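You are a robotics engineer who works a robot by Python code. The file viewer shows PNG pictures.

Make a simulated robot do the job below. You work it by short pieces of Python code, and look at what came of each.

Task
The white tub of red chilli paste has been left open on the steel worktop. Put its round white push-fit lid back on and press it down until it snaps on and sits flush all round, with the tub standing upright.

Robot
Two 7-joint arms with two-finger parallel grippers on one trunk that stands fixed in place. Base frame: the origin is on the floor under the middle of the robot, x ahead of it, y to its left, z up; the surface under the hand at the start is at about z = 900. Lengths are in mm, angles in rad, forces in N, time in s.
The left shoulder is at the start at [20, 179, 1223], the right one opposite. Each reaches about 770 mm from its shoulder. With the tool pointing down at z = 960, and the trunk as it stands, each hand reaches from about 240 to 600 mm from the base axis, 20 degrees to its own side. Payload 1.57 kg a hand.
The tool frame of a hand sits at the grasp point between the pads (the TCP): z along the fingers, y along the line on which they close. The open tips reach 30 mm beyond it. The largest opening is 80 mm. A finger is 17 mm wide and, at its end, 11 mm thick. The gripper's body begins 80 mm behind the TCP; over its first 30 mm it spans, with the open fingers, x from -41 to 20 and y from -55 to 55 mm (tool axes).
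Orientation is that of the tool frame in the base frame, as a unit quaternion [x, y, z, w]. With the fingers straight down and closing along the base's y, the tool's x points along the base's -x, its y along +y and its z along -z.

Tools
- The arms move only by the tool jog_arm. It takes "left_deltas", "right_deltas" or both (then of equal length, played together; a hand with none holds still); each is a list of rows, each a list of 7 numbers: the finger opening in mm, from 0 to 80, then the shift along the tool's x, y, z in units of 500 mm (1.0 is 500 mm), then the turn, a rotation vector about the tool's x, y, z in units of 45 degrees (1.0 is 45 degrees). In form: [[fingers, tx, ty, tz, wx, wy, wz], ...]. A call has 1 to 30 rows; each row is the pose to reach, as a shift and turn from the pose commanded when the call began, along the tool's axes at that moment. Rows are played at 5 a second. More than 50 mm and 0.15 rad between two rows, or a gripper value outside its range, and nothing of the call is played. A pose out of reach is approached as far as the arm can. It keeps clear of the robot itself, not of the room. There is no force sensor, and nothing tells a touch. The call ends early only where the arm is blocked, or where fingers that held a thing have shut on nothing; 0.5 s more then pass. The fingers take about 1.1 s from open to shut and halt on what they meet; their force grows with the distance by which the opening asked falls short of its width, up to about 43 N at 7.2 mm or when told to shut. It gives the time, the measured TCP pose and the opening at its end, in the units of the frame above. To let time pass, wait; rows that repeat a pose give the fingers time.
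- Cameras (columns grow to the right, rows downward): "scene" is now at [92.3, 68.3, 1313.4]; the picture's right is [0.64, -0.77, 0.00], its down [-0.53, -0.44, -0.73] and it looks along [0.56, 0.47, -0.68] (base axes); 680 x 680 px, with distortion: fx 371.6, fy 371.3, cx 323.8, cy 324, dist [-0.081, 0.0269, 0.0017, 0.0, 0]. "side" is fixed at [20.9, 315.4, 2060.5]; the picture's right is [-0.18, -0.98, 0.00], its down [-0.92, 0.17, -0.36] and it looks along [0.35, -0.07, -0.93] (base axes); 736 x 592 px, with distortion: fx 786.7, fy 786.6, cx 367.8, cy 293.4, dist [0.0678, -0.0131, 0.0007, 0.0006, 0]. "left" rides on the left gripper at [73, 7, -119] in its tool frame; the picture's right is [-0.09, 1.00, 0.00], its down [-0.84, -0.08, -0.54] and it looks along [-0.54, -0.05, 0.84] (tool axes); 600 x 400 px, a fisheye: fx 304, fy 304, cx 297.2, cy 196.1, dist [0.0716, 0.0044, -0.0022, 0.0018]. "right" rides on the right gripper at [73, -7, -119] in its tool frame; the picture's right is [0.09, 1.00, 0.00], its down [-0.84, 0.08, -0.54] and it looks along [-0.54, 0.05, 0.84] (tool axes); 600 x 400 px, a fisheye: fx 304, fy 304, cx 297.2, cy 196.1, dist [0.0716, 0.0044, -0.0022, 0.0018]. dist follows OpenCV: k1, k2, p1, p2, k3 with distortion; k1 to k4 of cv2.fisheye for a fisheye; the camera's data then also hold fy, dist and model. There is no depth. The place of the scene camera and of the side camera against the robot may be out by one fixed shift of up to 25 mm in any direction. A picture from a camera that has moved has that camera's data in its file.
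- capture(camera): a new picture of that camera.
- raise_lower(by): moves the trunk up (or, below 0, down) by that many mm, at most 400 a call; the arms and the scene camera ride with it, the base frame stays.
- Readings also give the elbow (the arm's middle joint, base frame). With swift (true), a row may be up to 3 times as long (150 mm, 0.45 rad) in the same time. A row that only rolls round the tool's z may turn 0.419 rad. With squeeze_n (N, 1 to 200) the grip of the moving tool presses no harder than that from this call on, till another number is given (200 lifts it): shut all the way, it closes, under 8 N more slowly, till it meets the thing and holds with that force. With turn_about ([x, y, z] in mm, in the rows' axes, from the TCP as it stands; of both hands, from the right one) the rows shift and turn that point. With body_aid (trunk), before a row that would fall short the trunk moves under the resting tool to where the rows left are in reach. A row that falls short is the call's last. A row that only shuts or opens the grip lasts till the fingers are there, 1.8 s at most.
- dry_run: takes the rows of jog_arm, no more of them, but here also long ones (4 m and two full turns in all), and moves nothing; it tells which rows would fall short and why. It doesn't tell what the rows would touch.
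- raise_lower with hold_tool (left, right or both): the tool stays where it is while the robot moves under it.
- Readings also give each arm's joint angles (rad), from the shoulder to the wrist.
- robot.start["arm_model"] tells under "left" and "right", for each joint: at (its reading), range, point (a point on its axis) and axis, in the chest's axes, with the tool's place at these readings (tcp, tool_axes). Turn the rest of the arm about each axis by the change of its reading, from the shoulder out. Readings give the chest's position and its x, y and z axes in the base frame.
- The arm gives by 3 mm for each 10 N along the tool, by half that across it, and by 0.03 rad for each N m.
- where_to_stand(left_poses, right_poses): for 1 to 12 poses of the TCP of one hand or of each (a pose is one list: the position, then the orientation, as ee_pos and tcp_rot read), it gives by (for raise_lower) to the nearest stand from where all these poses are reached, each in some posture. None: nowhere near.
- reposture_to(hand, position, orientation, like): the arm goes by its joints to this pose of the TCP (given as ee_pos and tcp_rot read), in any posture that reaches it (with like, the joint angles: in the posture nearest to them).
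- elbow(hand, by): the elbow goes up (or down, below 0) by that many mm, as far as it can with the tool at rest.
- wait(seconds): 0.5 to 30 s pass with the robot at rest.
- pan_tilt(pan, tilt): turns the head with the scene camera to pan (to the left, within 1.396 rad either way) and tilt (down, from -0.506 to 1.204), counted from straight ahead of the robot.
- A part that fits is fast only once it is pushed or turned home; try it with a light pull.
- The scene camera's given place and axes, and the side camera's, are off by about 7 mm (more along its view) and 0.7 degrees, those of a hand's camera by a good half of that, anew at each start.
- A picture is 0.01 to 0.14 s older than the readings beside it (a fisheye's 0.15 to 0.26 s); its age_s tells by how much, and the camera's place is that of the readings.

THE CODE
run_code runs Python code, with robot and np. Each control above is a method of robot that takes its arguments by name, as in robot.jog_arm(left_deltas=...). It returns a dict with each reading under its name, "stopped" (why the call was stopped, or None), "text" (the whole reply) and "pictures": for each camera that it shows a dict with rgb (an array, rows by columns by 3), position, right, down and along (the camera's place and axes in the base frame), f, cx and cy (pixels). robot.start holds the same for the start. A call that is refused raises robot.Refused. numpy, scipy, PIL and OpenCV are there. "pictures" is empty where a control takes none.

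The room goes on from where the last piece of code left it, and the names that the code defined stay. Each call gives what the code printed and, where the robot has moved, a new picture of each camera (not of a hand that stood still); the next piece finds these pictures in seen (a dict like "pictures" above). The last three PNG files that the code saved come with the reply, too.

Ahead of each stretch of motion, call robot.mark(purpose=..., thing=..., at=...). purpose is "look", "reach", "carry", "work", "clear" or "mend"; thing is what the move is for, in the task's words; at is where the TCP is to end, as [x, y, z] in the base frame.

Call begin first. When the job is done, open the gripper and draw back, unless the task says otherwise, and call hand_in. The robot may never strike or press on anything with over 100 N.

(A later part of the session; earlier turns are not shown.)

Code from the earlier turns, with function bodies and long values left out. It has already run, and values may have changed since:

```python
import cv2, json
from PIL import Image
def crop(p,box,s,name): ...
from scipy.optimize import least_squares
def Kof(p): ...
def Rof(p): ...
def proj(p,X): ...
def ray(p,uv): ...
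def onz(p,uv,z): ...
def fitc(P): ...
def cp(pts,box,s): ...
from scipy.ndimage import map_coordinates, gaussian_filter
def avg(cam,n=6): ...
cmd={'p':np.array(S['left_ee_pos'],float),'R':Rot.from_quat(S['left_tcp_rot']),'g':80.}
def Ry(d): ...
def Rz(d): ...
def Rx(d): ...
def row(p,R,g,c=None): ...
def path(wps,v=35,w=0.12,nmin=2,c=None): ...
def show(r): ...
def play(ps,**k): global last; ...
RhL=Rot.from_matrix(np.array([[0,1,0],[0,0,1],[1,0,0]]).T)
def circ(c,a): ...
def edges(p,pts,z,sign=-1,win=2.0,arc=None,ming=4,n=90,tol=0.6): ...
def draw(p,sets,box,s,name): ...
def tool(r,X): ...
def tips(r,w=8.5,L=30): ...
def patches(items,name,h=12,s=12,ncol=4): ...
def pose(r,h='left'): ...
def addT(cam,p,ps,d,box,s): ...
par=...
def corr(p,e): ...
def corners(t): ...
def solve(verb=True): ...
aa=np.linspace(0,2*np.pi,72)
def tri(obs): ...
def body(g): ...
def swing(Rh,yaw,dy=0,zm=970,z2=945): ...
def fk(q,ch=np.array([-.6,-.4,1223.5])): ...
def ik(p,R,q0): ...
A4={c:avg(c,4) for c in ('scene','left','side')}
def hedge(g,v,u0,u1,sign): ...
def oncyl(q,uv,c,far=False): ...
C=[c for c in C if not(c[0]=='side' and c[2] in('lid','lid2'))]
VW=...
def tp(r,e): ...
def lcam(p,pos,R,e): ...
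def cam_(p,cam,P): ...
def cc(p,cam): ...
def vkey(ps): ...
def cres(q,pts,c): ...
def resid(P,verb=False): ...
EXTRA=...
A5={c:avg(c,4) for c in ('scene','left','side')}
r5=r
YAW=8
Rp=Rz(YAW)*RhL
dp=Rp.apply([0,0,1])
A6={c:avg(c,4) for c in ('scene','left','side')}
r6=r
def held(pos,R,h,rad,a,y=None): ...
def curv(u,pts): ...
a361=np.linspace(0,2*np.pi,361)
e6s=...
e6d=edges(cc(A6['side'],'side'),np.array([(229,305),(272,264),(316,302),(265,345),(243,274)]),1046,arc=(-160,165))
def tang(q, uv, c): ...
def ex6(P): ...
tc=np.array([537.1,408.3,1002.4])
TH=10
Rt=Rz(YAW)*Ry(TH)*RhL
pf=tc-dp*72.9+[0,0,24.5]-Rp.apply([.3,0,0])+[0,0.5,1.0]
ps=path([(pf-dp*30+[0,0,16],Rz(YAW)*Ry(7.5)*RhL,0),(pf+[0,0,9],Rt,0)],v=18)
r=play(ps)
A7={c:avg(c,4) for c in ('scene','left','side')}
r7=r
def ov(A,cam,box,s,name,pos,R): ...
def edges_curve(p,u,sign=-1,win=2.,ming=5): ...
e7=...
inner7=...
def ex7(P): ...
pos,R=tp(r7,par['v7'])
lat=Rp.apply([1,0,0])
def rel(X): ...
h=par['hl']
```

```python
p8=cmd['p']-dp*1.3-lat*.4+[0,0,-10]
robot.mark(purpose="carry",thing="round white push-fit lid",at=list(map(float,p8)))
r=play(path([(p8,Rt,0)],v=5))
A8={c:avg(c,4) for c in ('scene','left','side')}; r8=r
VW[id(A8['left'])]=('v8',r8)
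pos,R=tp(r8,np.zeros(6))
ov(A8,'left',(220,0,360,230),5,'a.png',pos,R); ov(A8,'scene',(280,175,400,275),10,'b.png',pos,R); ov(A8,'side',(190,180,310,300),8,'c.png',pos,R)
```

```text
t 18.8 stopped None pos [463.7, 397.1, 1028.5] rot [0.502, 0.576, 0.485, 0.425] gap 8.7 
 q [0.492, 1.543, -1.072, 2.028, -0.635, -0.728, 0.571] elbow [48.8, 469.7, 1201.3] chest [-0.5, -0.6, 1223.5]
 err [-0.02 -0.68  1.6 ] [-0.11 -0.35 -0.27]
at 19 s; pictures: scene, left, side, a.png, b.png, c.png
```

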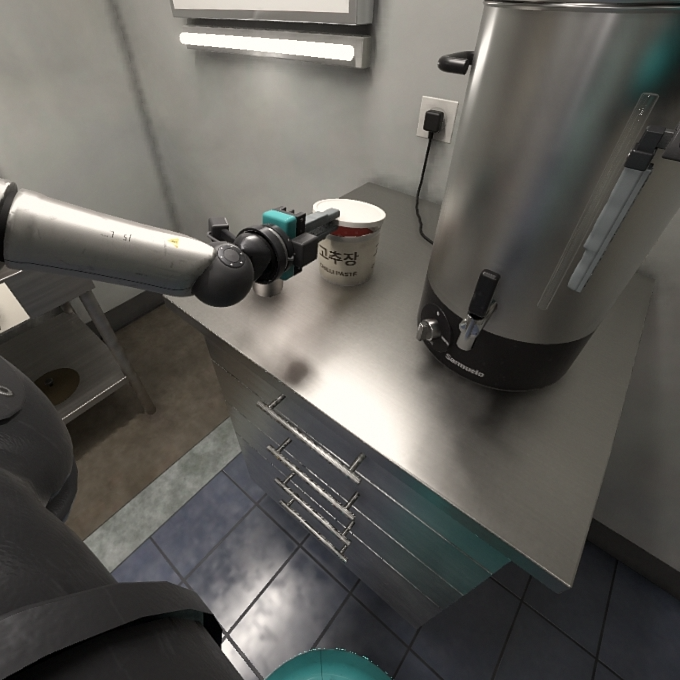

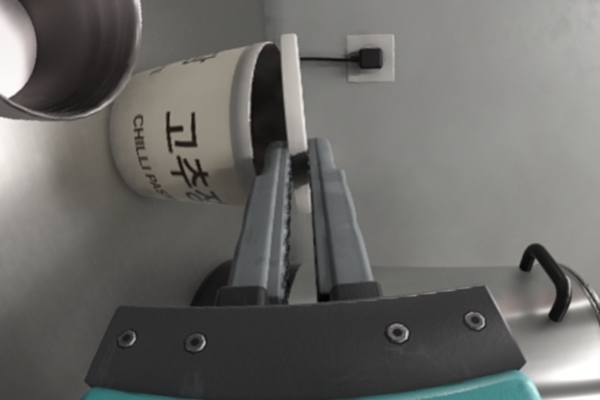

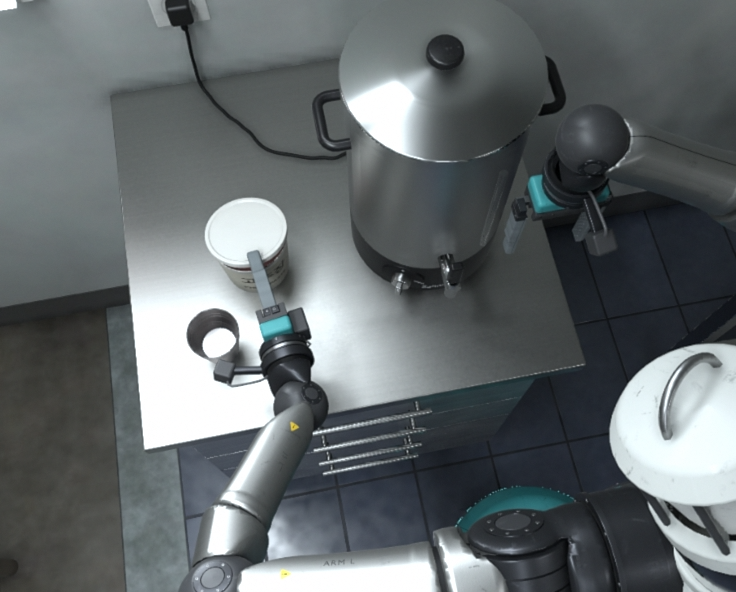

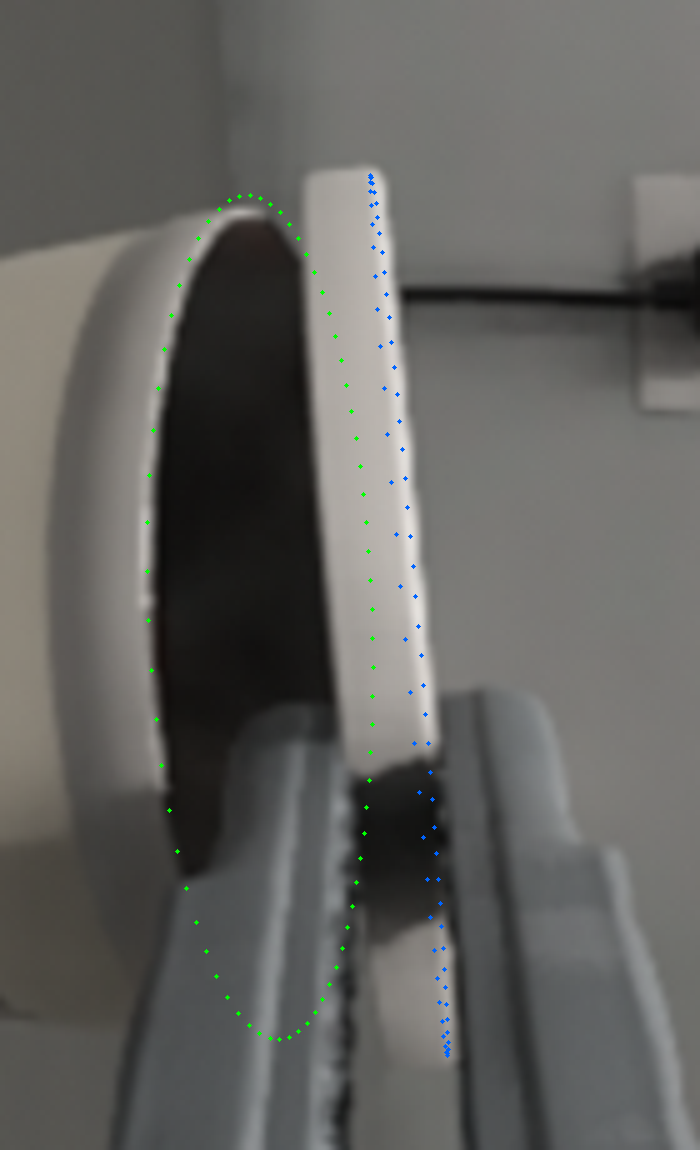

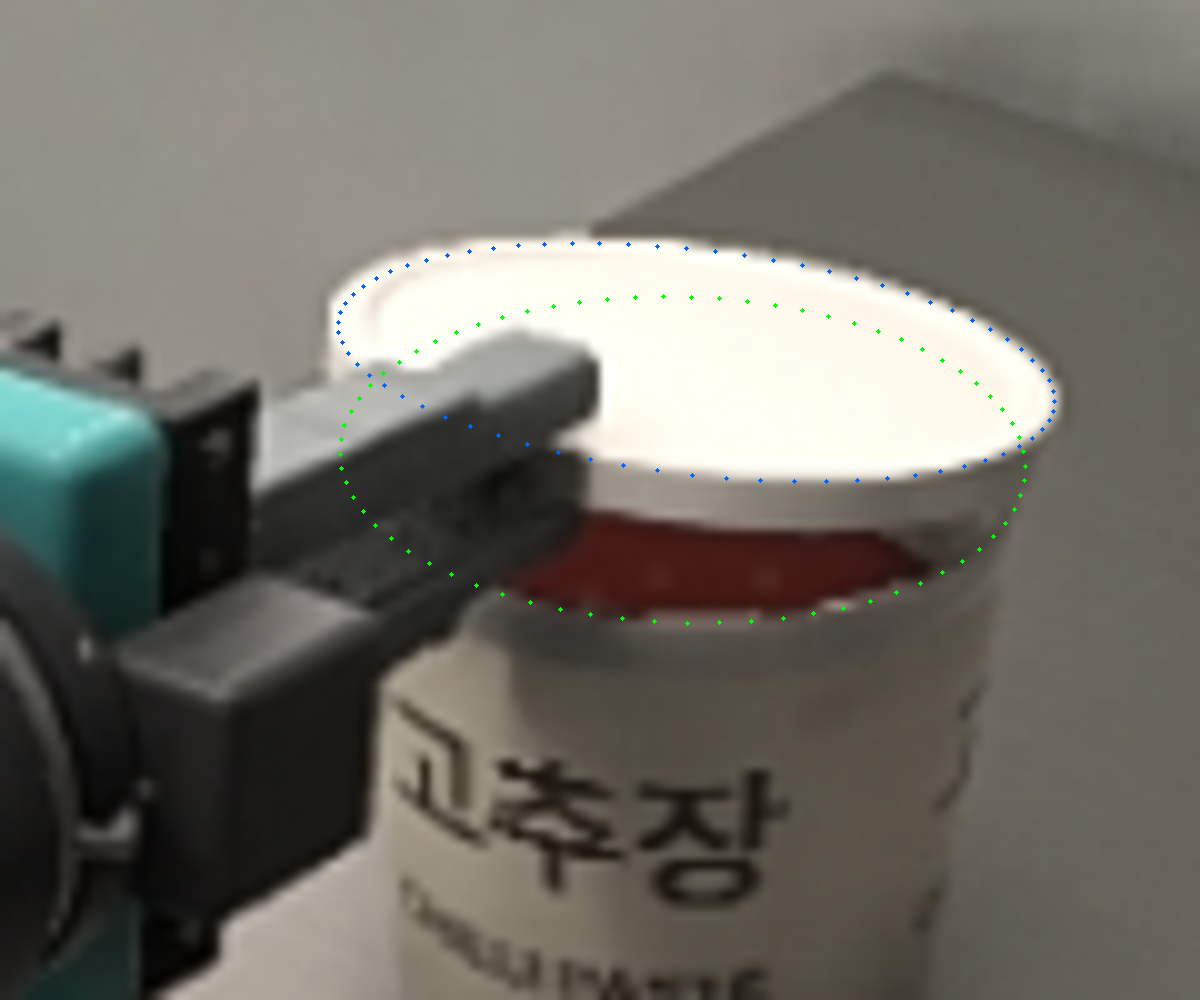

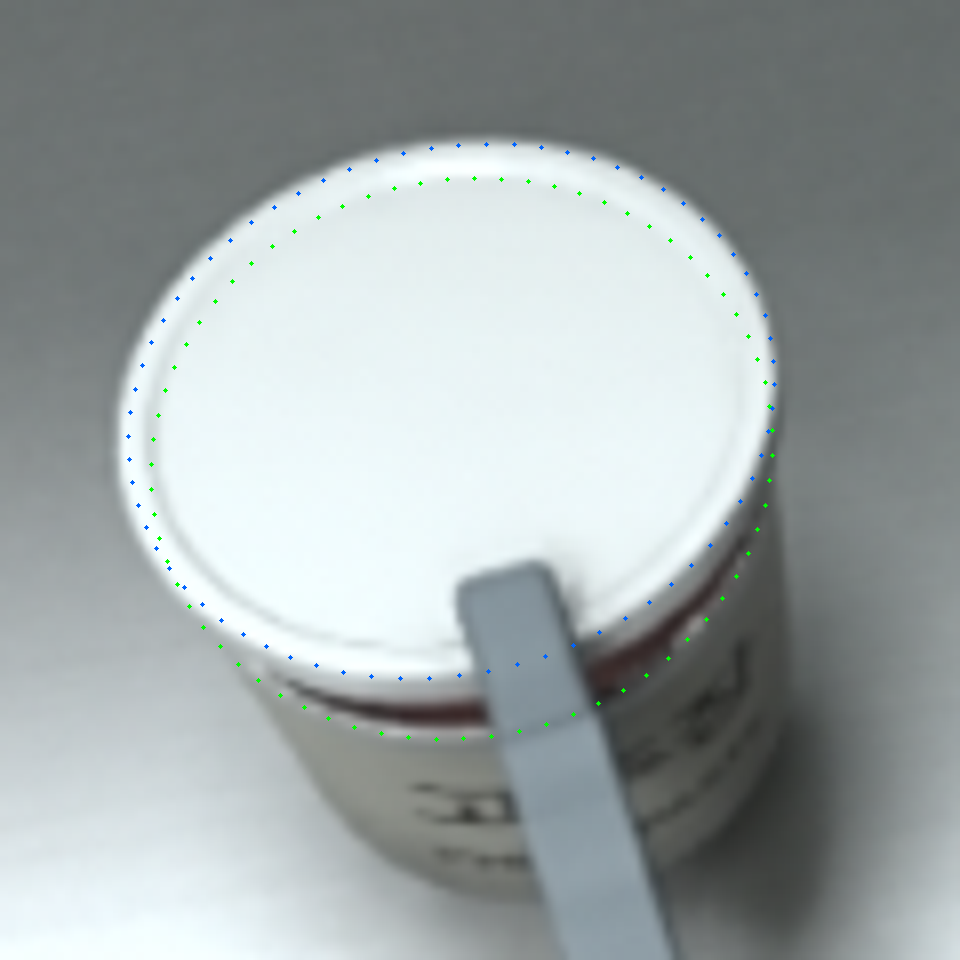

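```python
def shift(a,b,box):
    x0,y0,x1,y1=box; ga=gaussian_filter(a['rgb'].astype(float).mean(2),.6); gb=gaussian_filter(b['rgb'].astype(float).mean(2),.6)
    m=cv2.matchTemplate(gb.astype(np.float32),ga[y0:y1,x0:x1].astype(np.float32),cv2.TM_CCOEFF_NORMED); 
    Y,X=np.mgrid[:m.shape[0],:m.shape[1]]; m[(abs(Y-y0)>25)|(abs(X-x0)>25)]=-1; j,i=np.unravel_index(m.argmax(),m.shape)
    Y,X=np.mgrid[y0:y1,x0:x1]
    s=least_squares(lambda p:(map_coordinates(gb,[Y+p[1],X+p[0]],order=3)*p[2]+p[3]-ga[y0:y1,x0:x1]).ravel(),[i-x0+.01,j-y0+.01,1,0]); return s.x[:2]
print('lid in hand',shift(A7['left'],A8['left'],(281,25,305,45)),'socket',shift(A7['left'],A8['left'],(338,30,395,88)))
print('tub text scene',shift(A7['scene'],A8['scene'],(333,250,362,282)),'side',shift(A7['side'],A8['side'],(238,274,290,292)))
def fitpose(A,r,rimpts,innerpts):
    pos,R=tp(r,np.zeros(6))
    e={cam:edges_curve(A[cam],proj(cc(A[cam],cam),held(pos,R,par['hl'],58.7,np.radians(np.linspace(-160,lim,60))))) for cam,lim in (('scene',110),('side',160))}
    def f(v):
        pos,R=tp(r,v); X=held(pos,R,par['hl'],par['lid'][3],a361); o=list(v/[1,1,1,.15,.15,.15])
        for cam,ee in e.items(): o+=list((curv(proj(cc(A7[cam],cam),X),ee)-par['bias'][0])/.3*np.sqrt(6/len(ee)))
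        q=lcam(A['left'],pos,R,par['left']); o+=list((cres(q,rimpts,par['rim'])-par['bias'][0])/.35)
        return o
    v=least_squares(f,np.full(6,.01),diff_step=None).x; print('v',v); return tp(r,v)
pos,R=fitpose(A8,r8,cp([(245,206),(203,240),(168,320),(146,430),(140,540),(145,670),(157,780)],(220,0),5),None)
print('tcp',rel(pos),'far inner bottom',rel(pos+R.apply([h[0],-4.8,h[2]+57.3])),'centre',rel(pos+R.apply([h[0],-4.8,h[2]])),'finger',rel(pos+R.apply([0,-15.6,20])),'act-cmd',pos-cmd['p'])
A8['right']=avg('right',6)
crop(A8['right'],(480,170,600,300),9,'a.png')
im=A8['scene']['rgb'][195:250,345:400].astype(float); Image.fromarray(np.clip((im-20)*1.6,0,255).astype(np.uint8)).resize((990,990),Image.BICUBIC).save('b.png')
```

```text
lid in hand [0.   0.01] socket [ 5.04 -0.45]
tub text scene [-0.12 -0.  ] side [0.24 0.02]
v [0.35 1.35 0.46 0.04 0.22 0.04]
tcp [-73.96   0.52  27.49] far inner bottom [57.41  0.04 -0.28] centre [0.96 0.29 9.56] finger [-56.93   0.42   8.68] act-cmd [0.33 0.67 2.06]
at 19 s; pictures: a.png, b.png
```

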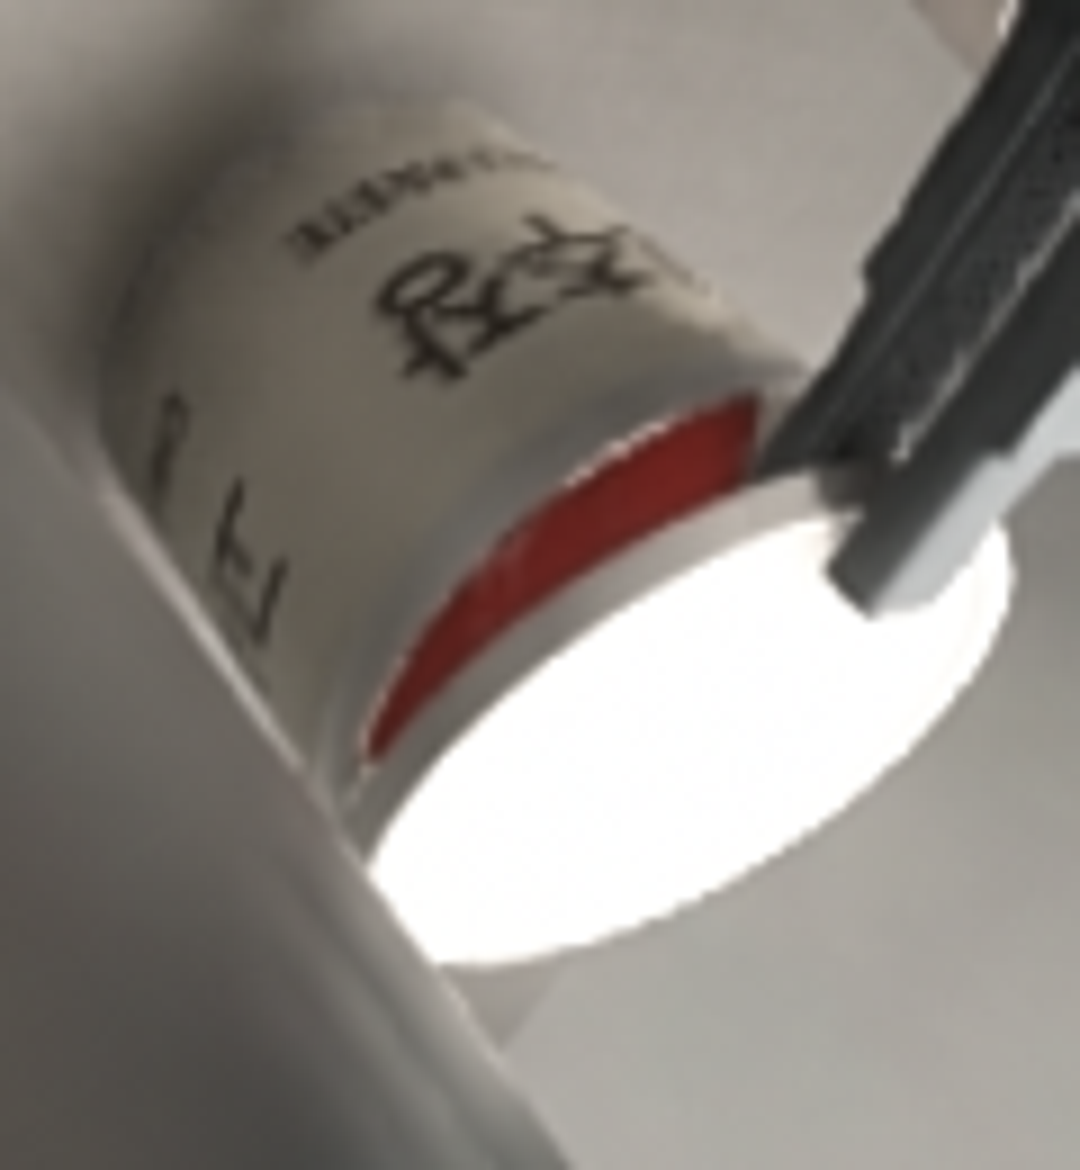

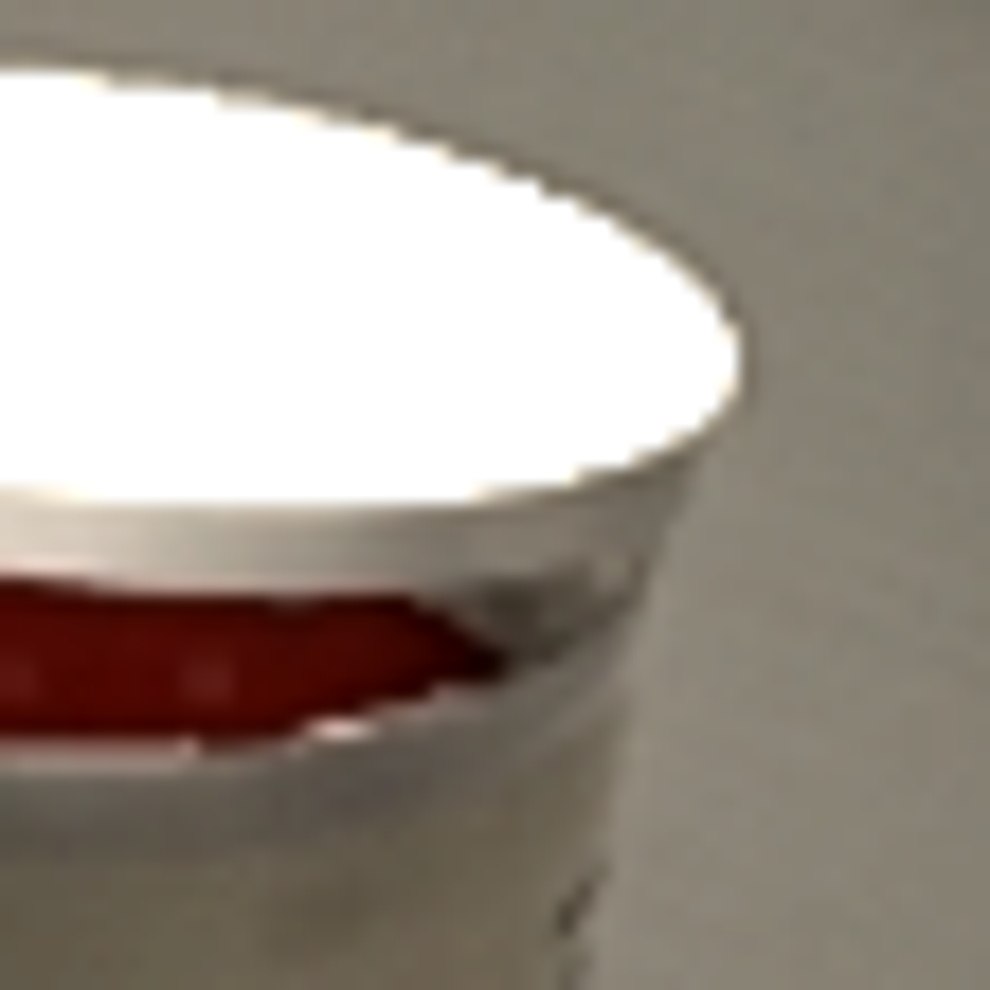

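```python
p9=cmd['p']+dp*1.5+[0,0,-3]
robot.mark(purpose="carry",thing="round white push-fit lid",at=list(map(float,p9)))
r=play([((cmd['p']+p9)/2+dp*.5,Rt,0),(p9,Rt,0),(p9,Rt,14)])
A9={c:avg(c,4) for c in ('scene','left','side','right')}; r9=r
VW[id(A9['left'])]=('v9',r9)
pos,R=tp(r9,np.zeros(6))
ov(A9,'left',(220,0,360,230),5,'a.png',pos,R); ov(A9,'scene',(280,175,400,275),10,'b.png',pos,R); ov(A9,'side',(190,180,310,300),8,'c.png',pos,R)
```

```text
t 19.7 stopped None pos [465.5, 397.9, 1023.8] rot [0.502, 0.577, 0.486, 0.423] gap 13.4 
 q [0.489, 1.529, -1.072, 2.014, -0.642, -0.728, 0.571] elbow [50.2, 468.8, 1197.1] chest [-0.7, -0.5, 1223.5]
 err [ 0.3  -0.09 -0.1 ] [ 0.02 -0.22 -0.06]
at 20 s; pictures: scene, left, side, a.png, b.png, c.png
```

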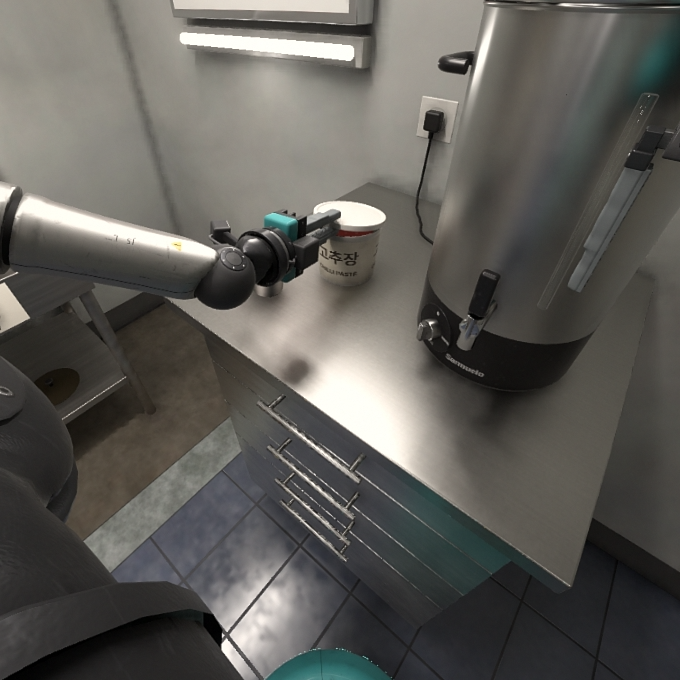

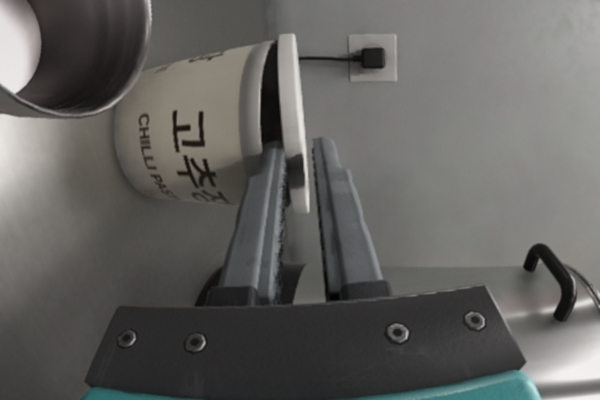

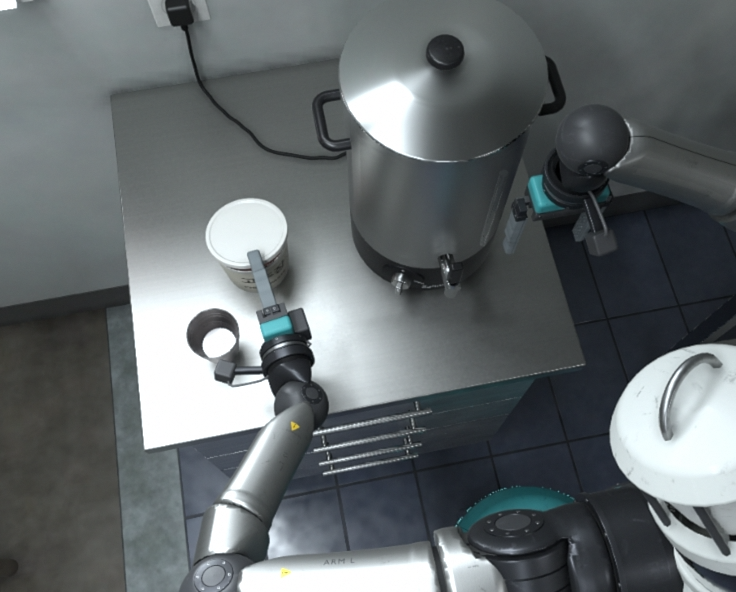

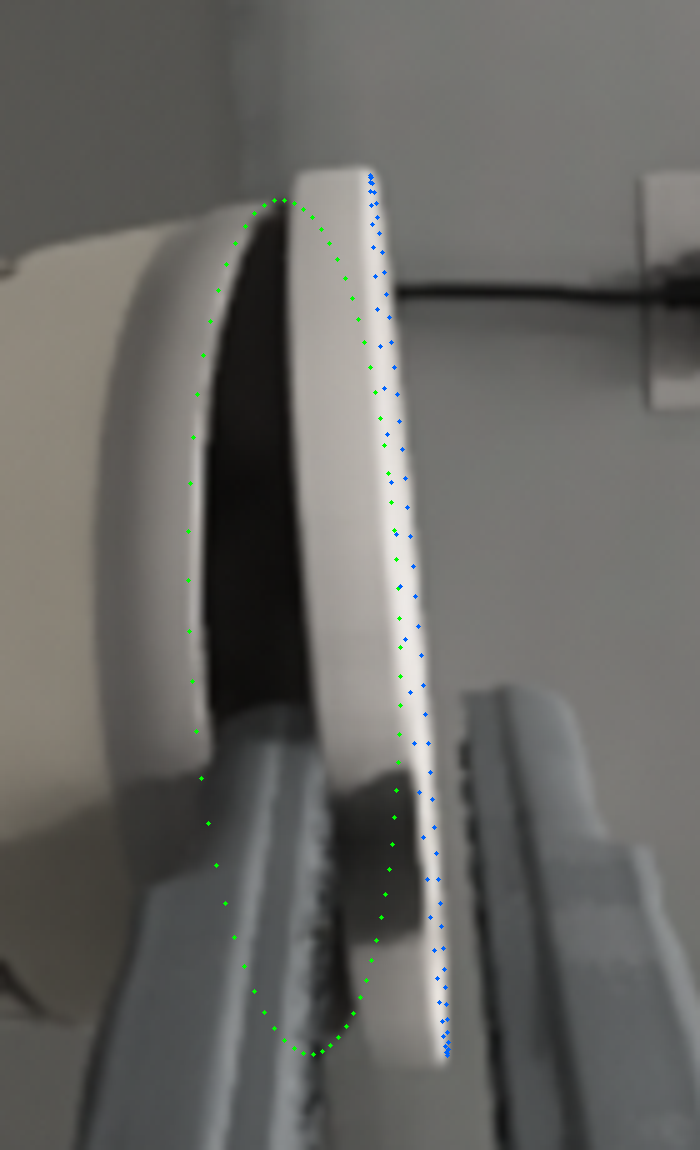

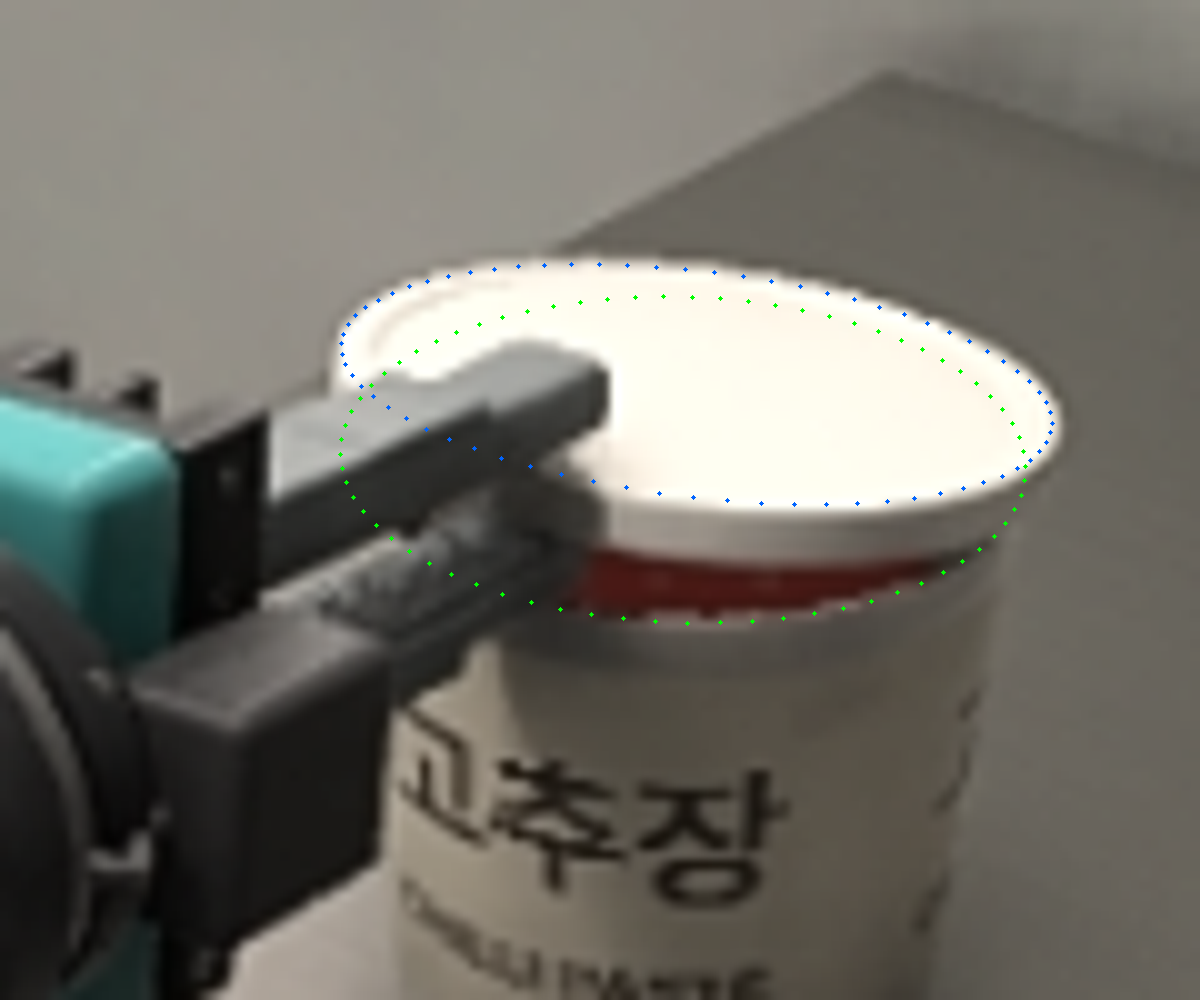

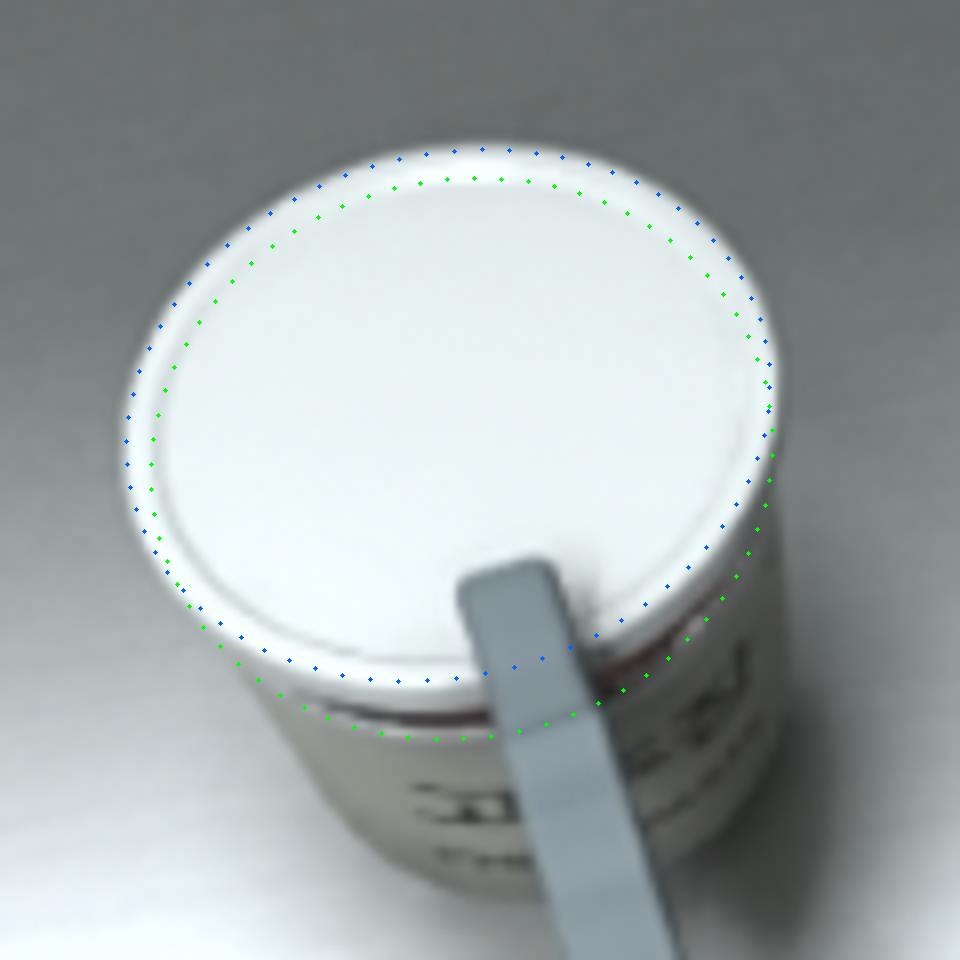

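```python
def lidc(x,rad,a,dz=0):  # x: s,lat,h of the top edge's centre from the rim's centre; pitch, roll in degrees
    R=Rz(YAW)*Ry(x[3])*Rx(x[4]); return par['rim'][:3]+dp*x[0]+lat*x[1]+[0,0,x[2]]+R.apply(np.c_[rad*np.cos(a),rad*np.sin(a),np.full(len(a),dz)])
def fitlid(A,x0,arcs,win=2.):
    x=np.array(x0,float)+.01
    for it in range(2):
        e={cam:edges_curve(A[cam],proj(cc(A[cam],cam),lidc(x,58.7,np.radians(np.linspace(*arc,70)))),win=win) for cam,arc in arcs.items()}
        f=lambda x:np.concatenate([curv(proj(cc(A[cam],cam),lidc(x,par['lid'][3],a361)),ee)-par['bias'][0] for cam,ee in e.items()])
        s=least_squares(f,x,loss='soft_l1',f_scale=.3); x=s.x
    print('lid s,lat,h,pitch,roll',x,'rms',round(s.fun.std(),2),{k:len(v) for k,v in e.items()}); return x
arcs={'scene':(-150,120),'side':(-160,160),'right':(-150,120)}
for A in (A8,A9):
    x=fitlid(A,[2,0,15,9,0],arcs); print(' far inner bottom',rel(lidc(x,57.3,[0],-8.5)[0]))
print('tub',shift(A7['scene'],A9['scene'],(333,250,362,282)))
```

```text
lid s,lat,h,pitch,roll [ 2.02 -0.06 17.24 10.44  0.17] rms 0.31 {'scene': 70, 'side': 67, 'right': 65}
 far inner bottom [56.84 -0.03 -1.51]
lid s,lat,h,pitch,roll [ 3.26 -0.43 11.15  9.08  0.01] rms 0.27 {'scene': 70, 'side': 69, 'right': 62}
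 far inner bottom [58.5  -0.43 -6.29]
tub [-0.04  0.01]
at 20 s; pictures: none, as the robot has not moved
```

```python
p10=cmd['p']-Rt.apply([0,0,24])
robot.mark(purpose="clear",thing="round white push-fit lid",at=list(map(float,p10)))
r=play(path([(p10,Rt,14)],v=5))
A10={c:avg(c,4) for c in ('scene','left','side','right')}; r10=r
VW[id(A10['left'])]=('v10',r10)
arcs={'scene':(-150,130),'side':(-170,170),'right':(-150,150)}
x10=fitlid(A10,[0,0,4,0,0],arcs,win=3)
def ov2(A,cam,box,s,name,x):
    q=cc(A[cam],cam); draw(A[cam],[proj(q,circ(par['rim'],aa)),proj(q,lidc(x,par['lid'][3],aa))],box,s,name)
ov2(A10,'left',(200,0,360,230),5,'a.png',x10); ov2(A10,'scene',(280,175,400,275),10,'b.png',x10); ov2(A10,'side',(190,180,310,300),8,'c.png',x10)
print('tub',shift(A7['scene'],A10['scene'],(333,250,362,282)))
```

```text
t 21.4 stopped None pos [441.2, 396.2, 1027.3] rot [0.503, 0.577, 0.485, 0.423] gap 13.5 
 q [0.456, 1.604, -1.1, 2.1, -0.686, -0.785, 0.634] elbow [37.5, 469.6, 1215.7] chest [-0.6, -0.4, 1223.5]
 err [-0.6   1.5  -0.77] [ 0.   -0.11 -0.17]
lid s,lat,h,pitch,roll [-0.04 -0.19  4.22 -0.28 -0.14] rms 0.37 {'scene': 68, 'side': 70, 'right': 66}
tub [-0.07  0.04]
at 21 s; pictures: scene, left, side, a.png, b.png, c.png
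```

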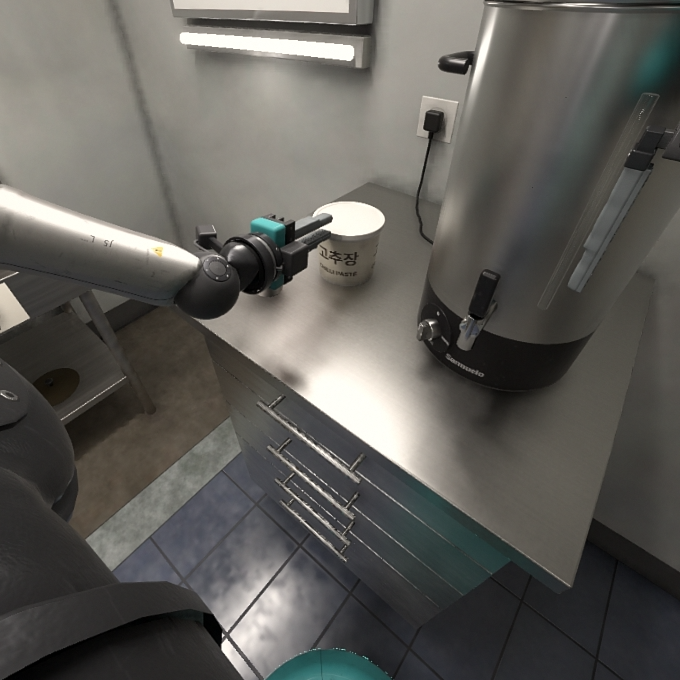

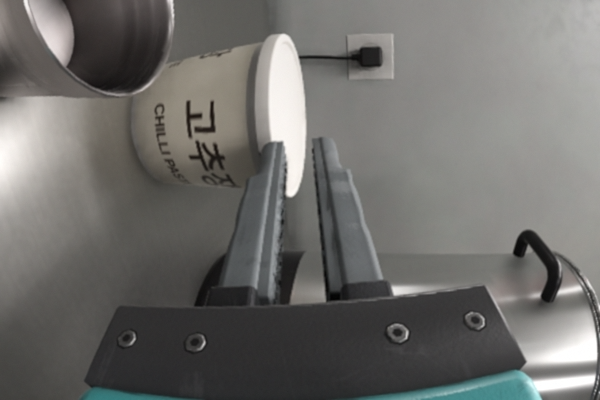

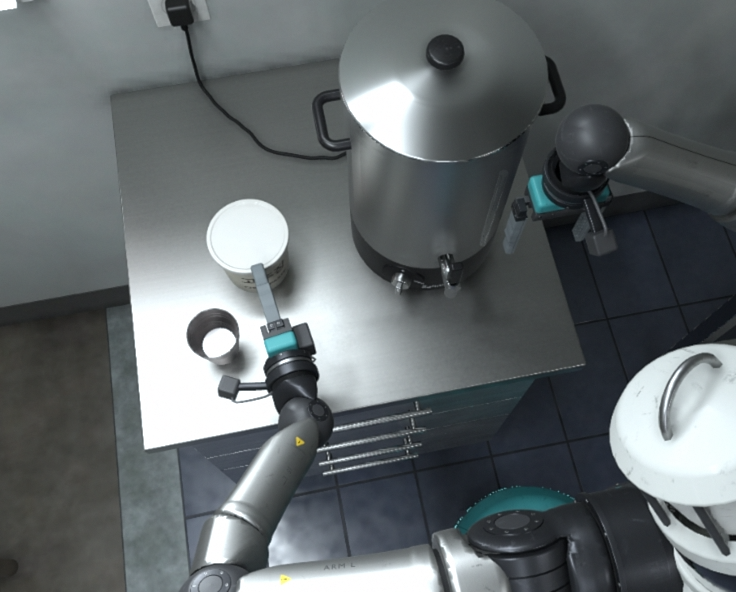

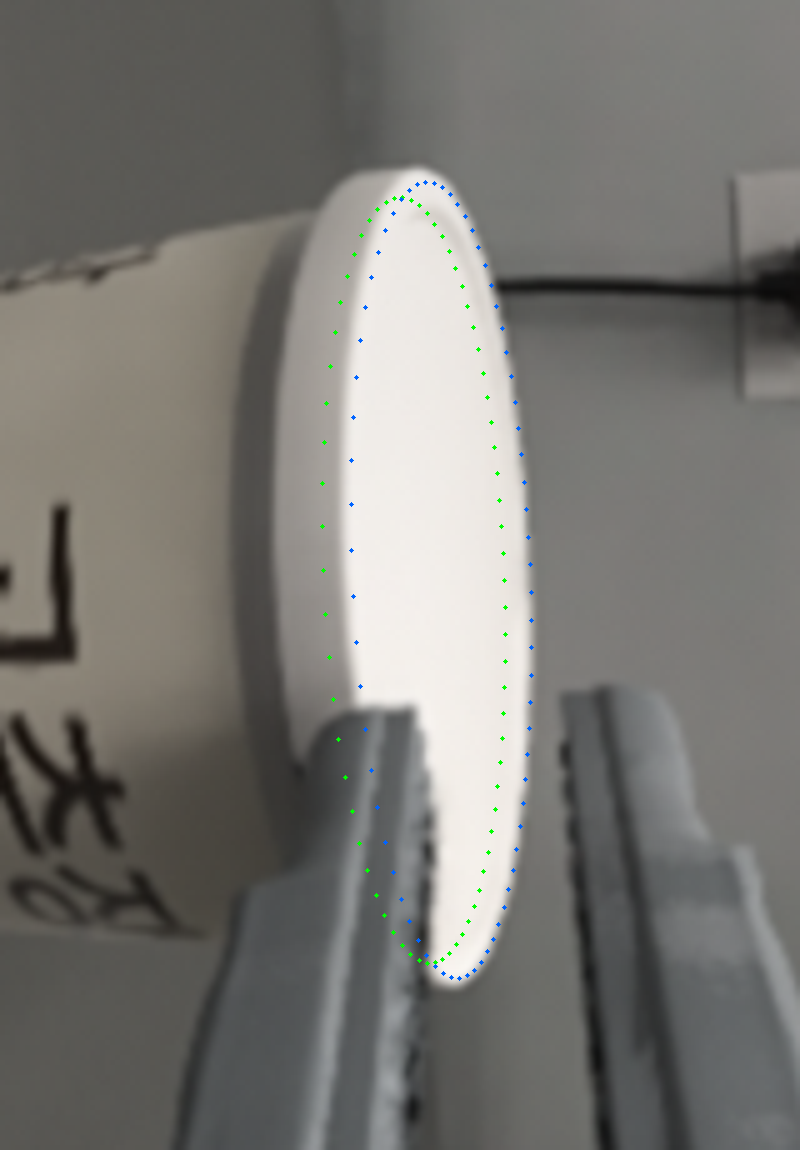

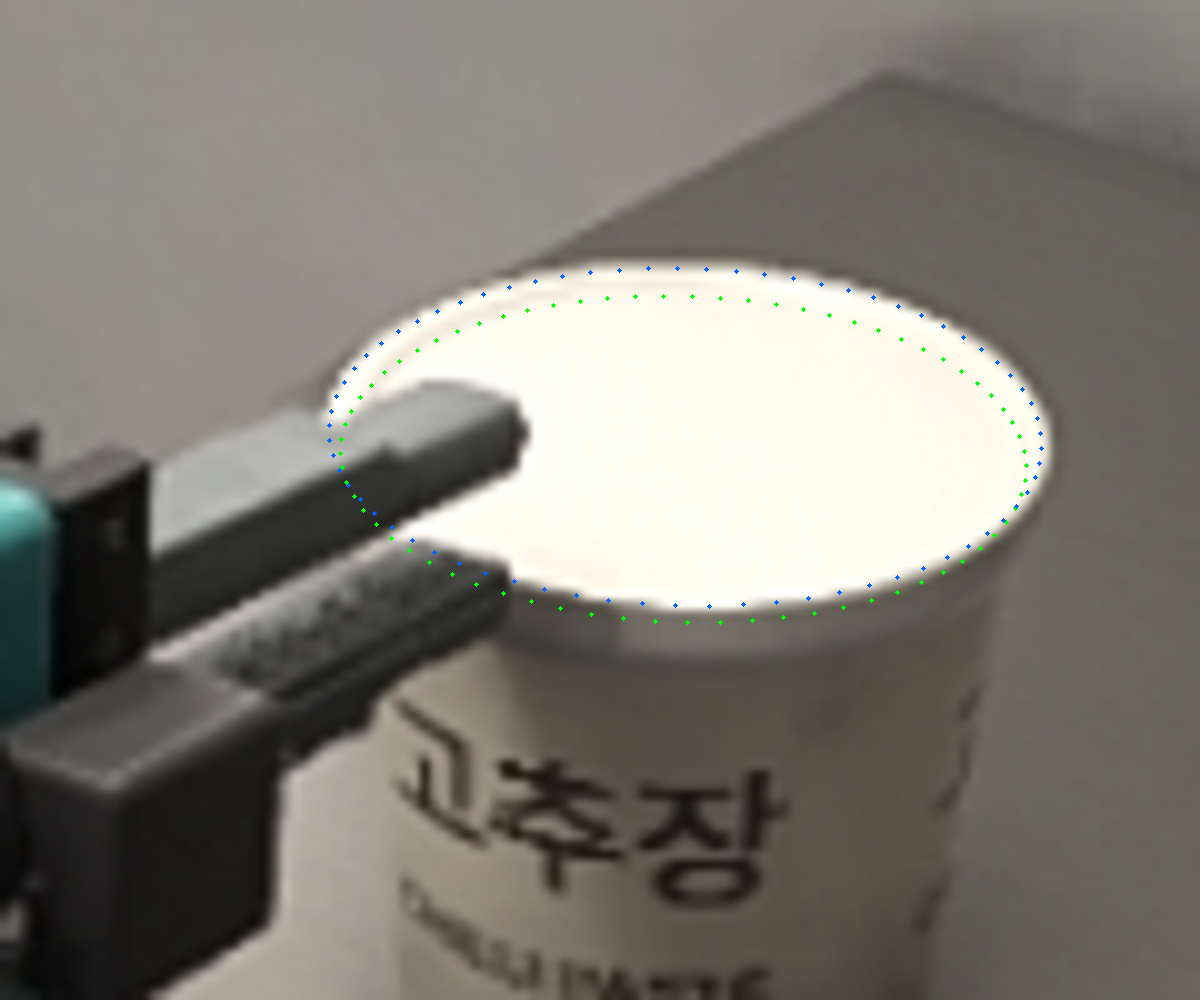

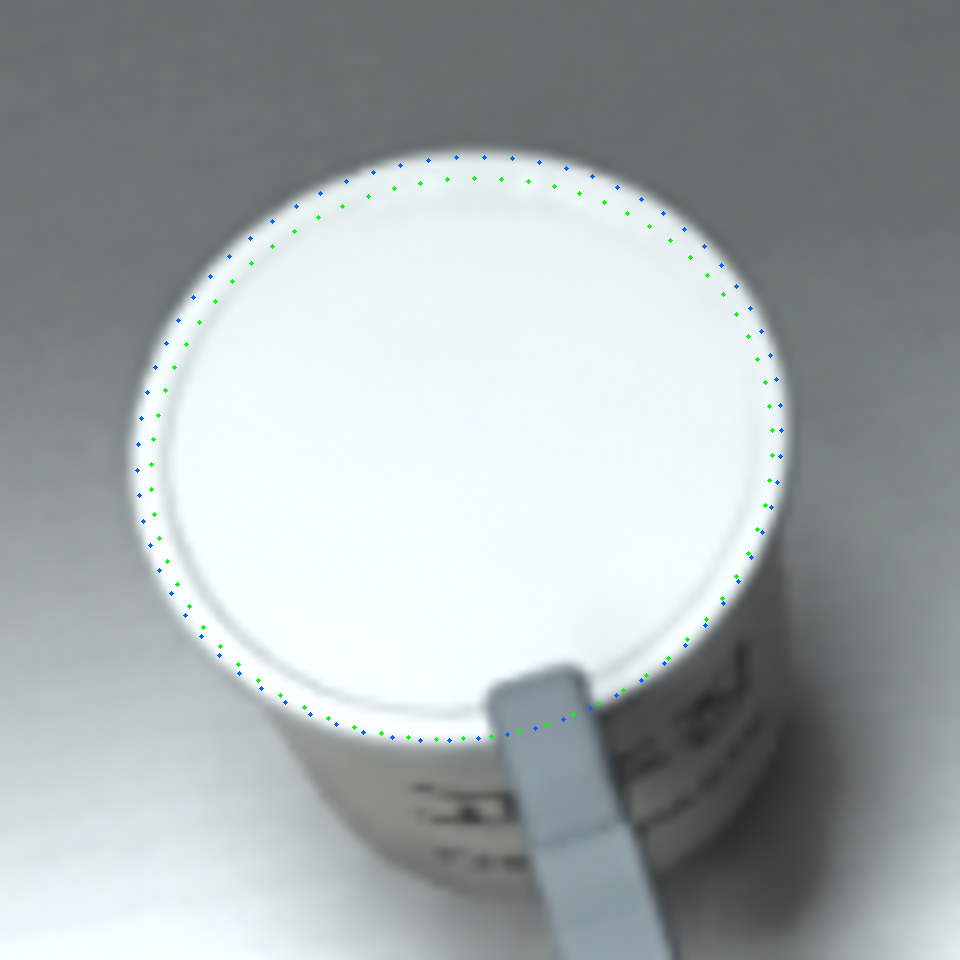

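```python
tc=par['rim'][:3].copy()
def Rpit(t): return Rz(YAW)*Ry(t)*RhL
Rq=Rpit(72); pc=tc+[0,0,4.2]-Rq.apply([0,-8,30]); print('contact TCP',pc)
ps=path([(p10+dp*10+[0,0,22],Rpit(20),8),(pc-dp*25+[0,0,30],Rpit(58),0),(pc+[0,0,8],Rq,0)],v=20,w=.12)
for p,R,g in ps: B=p+R.apply(body(g)); print(p,round(B[:,2].min(),1))
print(robot.dry_run(left_deltas=[row(*x) for x in ps+[(pc+[0,0,-20],Rq,0)]])['text'])
robot.mark(purpose="reach",thing="round white push-fit lid",at=list(map(float,pc)))
r=play(ps)
A11={c:avg(c,4) for c in ('scene','left','side','right')}; r11=r
VW[id(A11['left'])]=('v11',r11)
ov2(A11,'left',(100,0,500,330),3,'a.png',x10); ov2(A11,'scene',(280,175,400,275),10,'b.png',x10)
```

```text
contact TCP [ 535.71  408.   1036.68]
[ 443.63  394.96 1033.55] 993.6
[ 447.58  395.51 1044.03] 1010.6
[ 454.59  396.5  1052.02] 1027.1
[ 462.89  397.68 1056.55] 1030.3
[ 472.18  399.   1060.29] 1032.7
[ 482.18  400.43 1063.2 ] 1034.5
[ 492.61  401.92 1065.26] 1035.5
[ 503.18  403.42 1066.42] 1035.7
[ 513.66  404.9  1066.23] 1034.8
[ 524.5   406.43 1057.87] 1026.0
[ 531.95  407.47 1049.15] 1017.2
[ 535.71  408.   1044.68] 1012.7
every row is in reach
t 24.3 stopped None pos [534.4, 408.4, 1044.2] rot [0.649, 0.745, 0.118, 0.102] gap 0.0 
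 q [1.183, 0.894, -0.763, 1.148, 1.058, -1.597, -1.368] elbow [210.0, 395.1, 1168.5] chest [-0.7, -0.3, 1223.5]
 err [-1.31  0.4  -0.48] [ 0.06  0.07 -0.11]
at 24 s; pictures: scene, left, side, a.png, b.png
```

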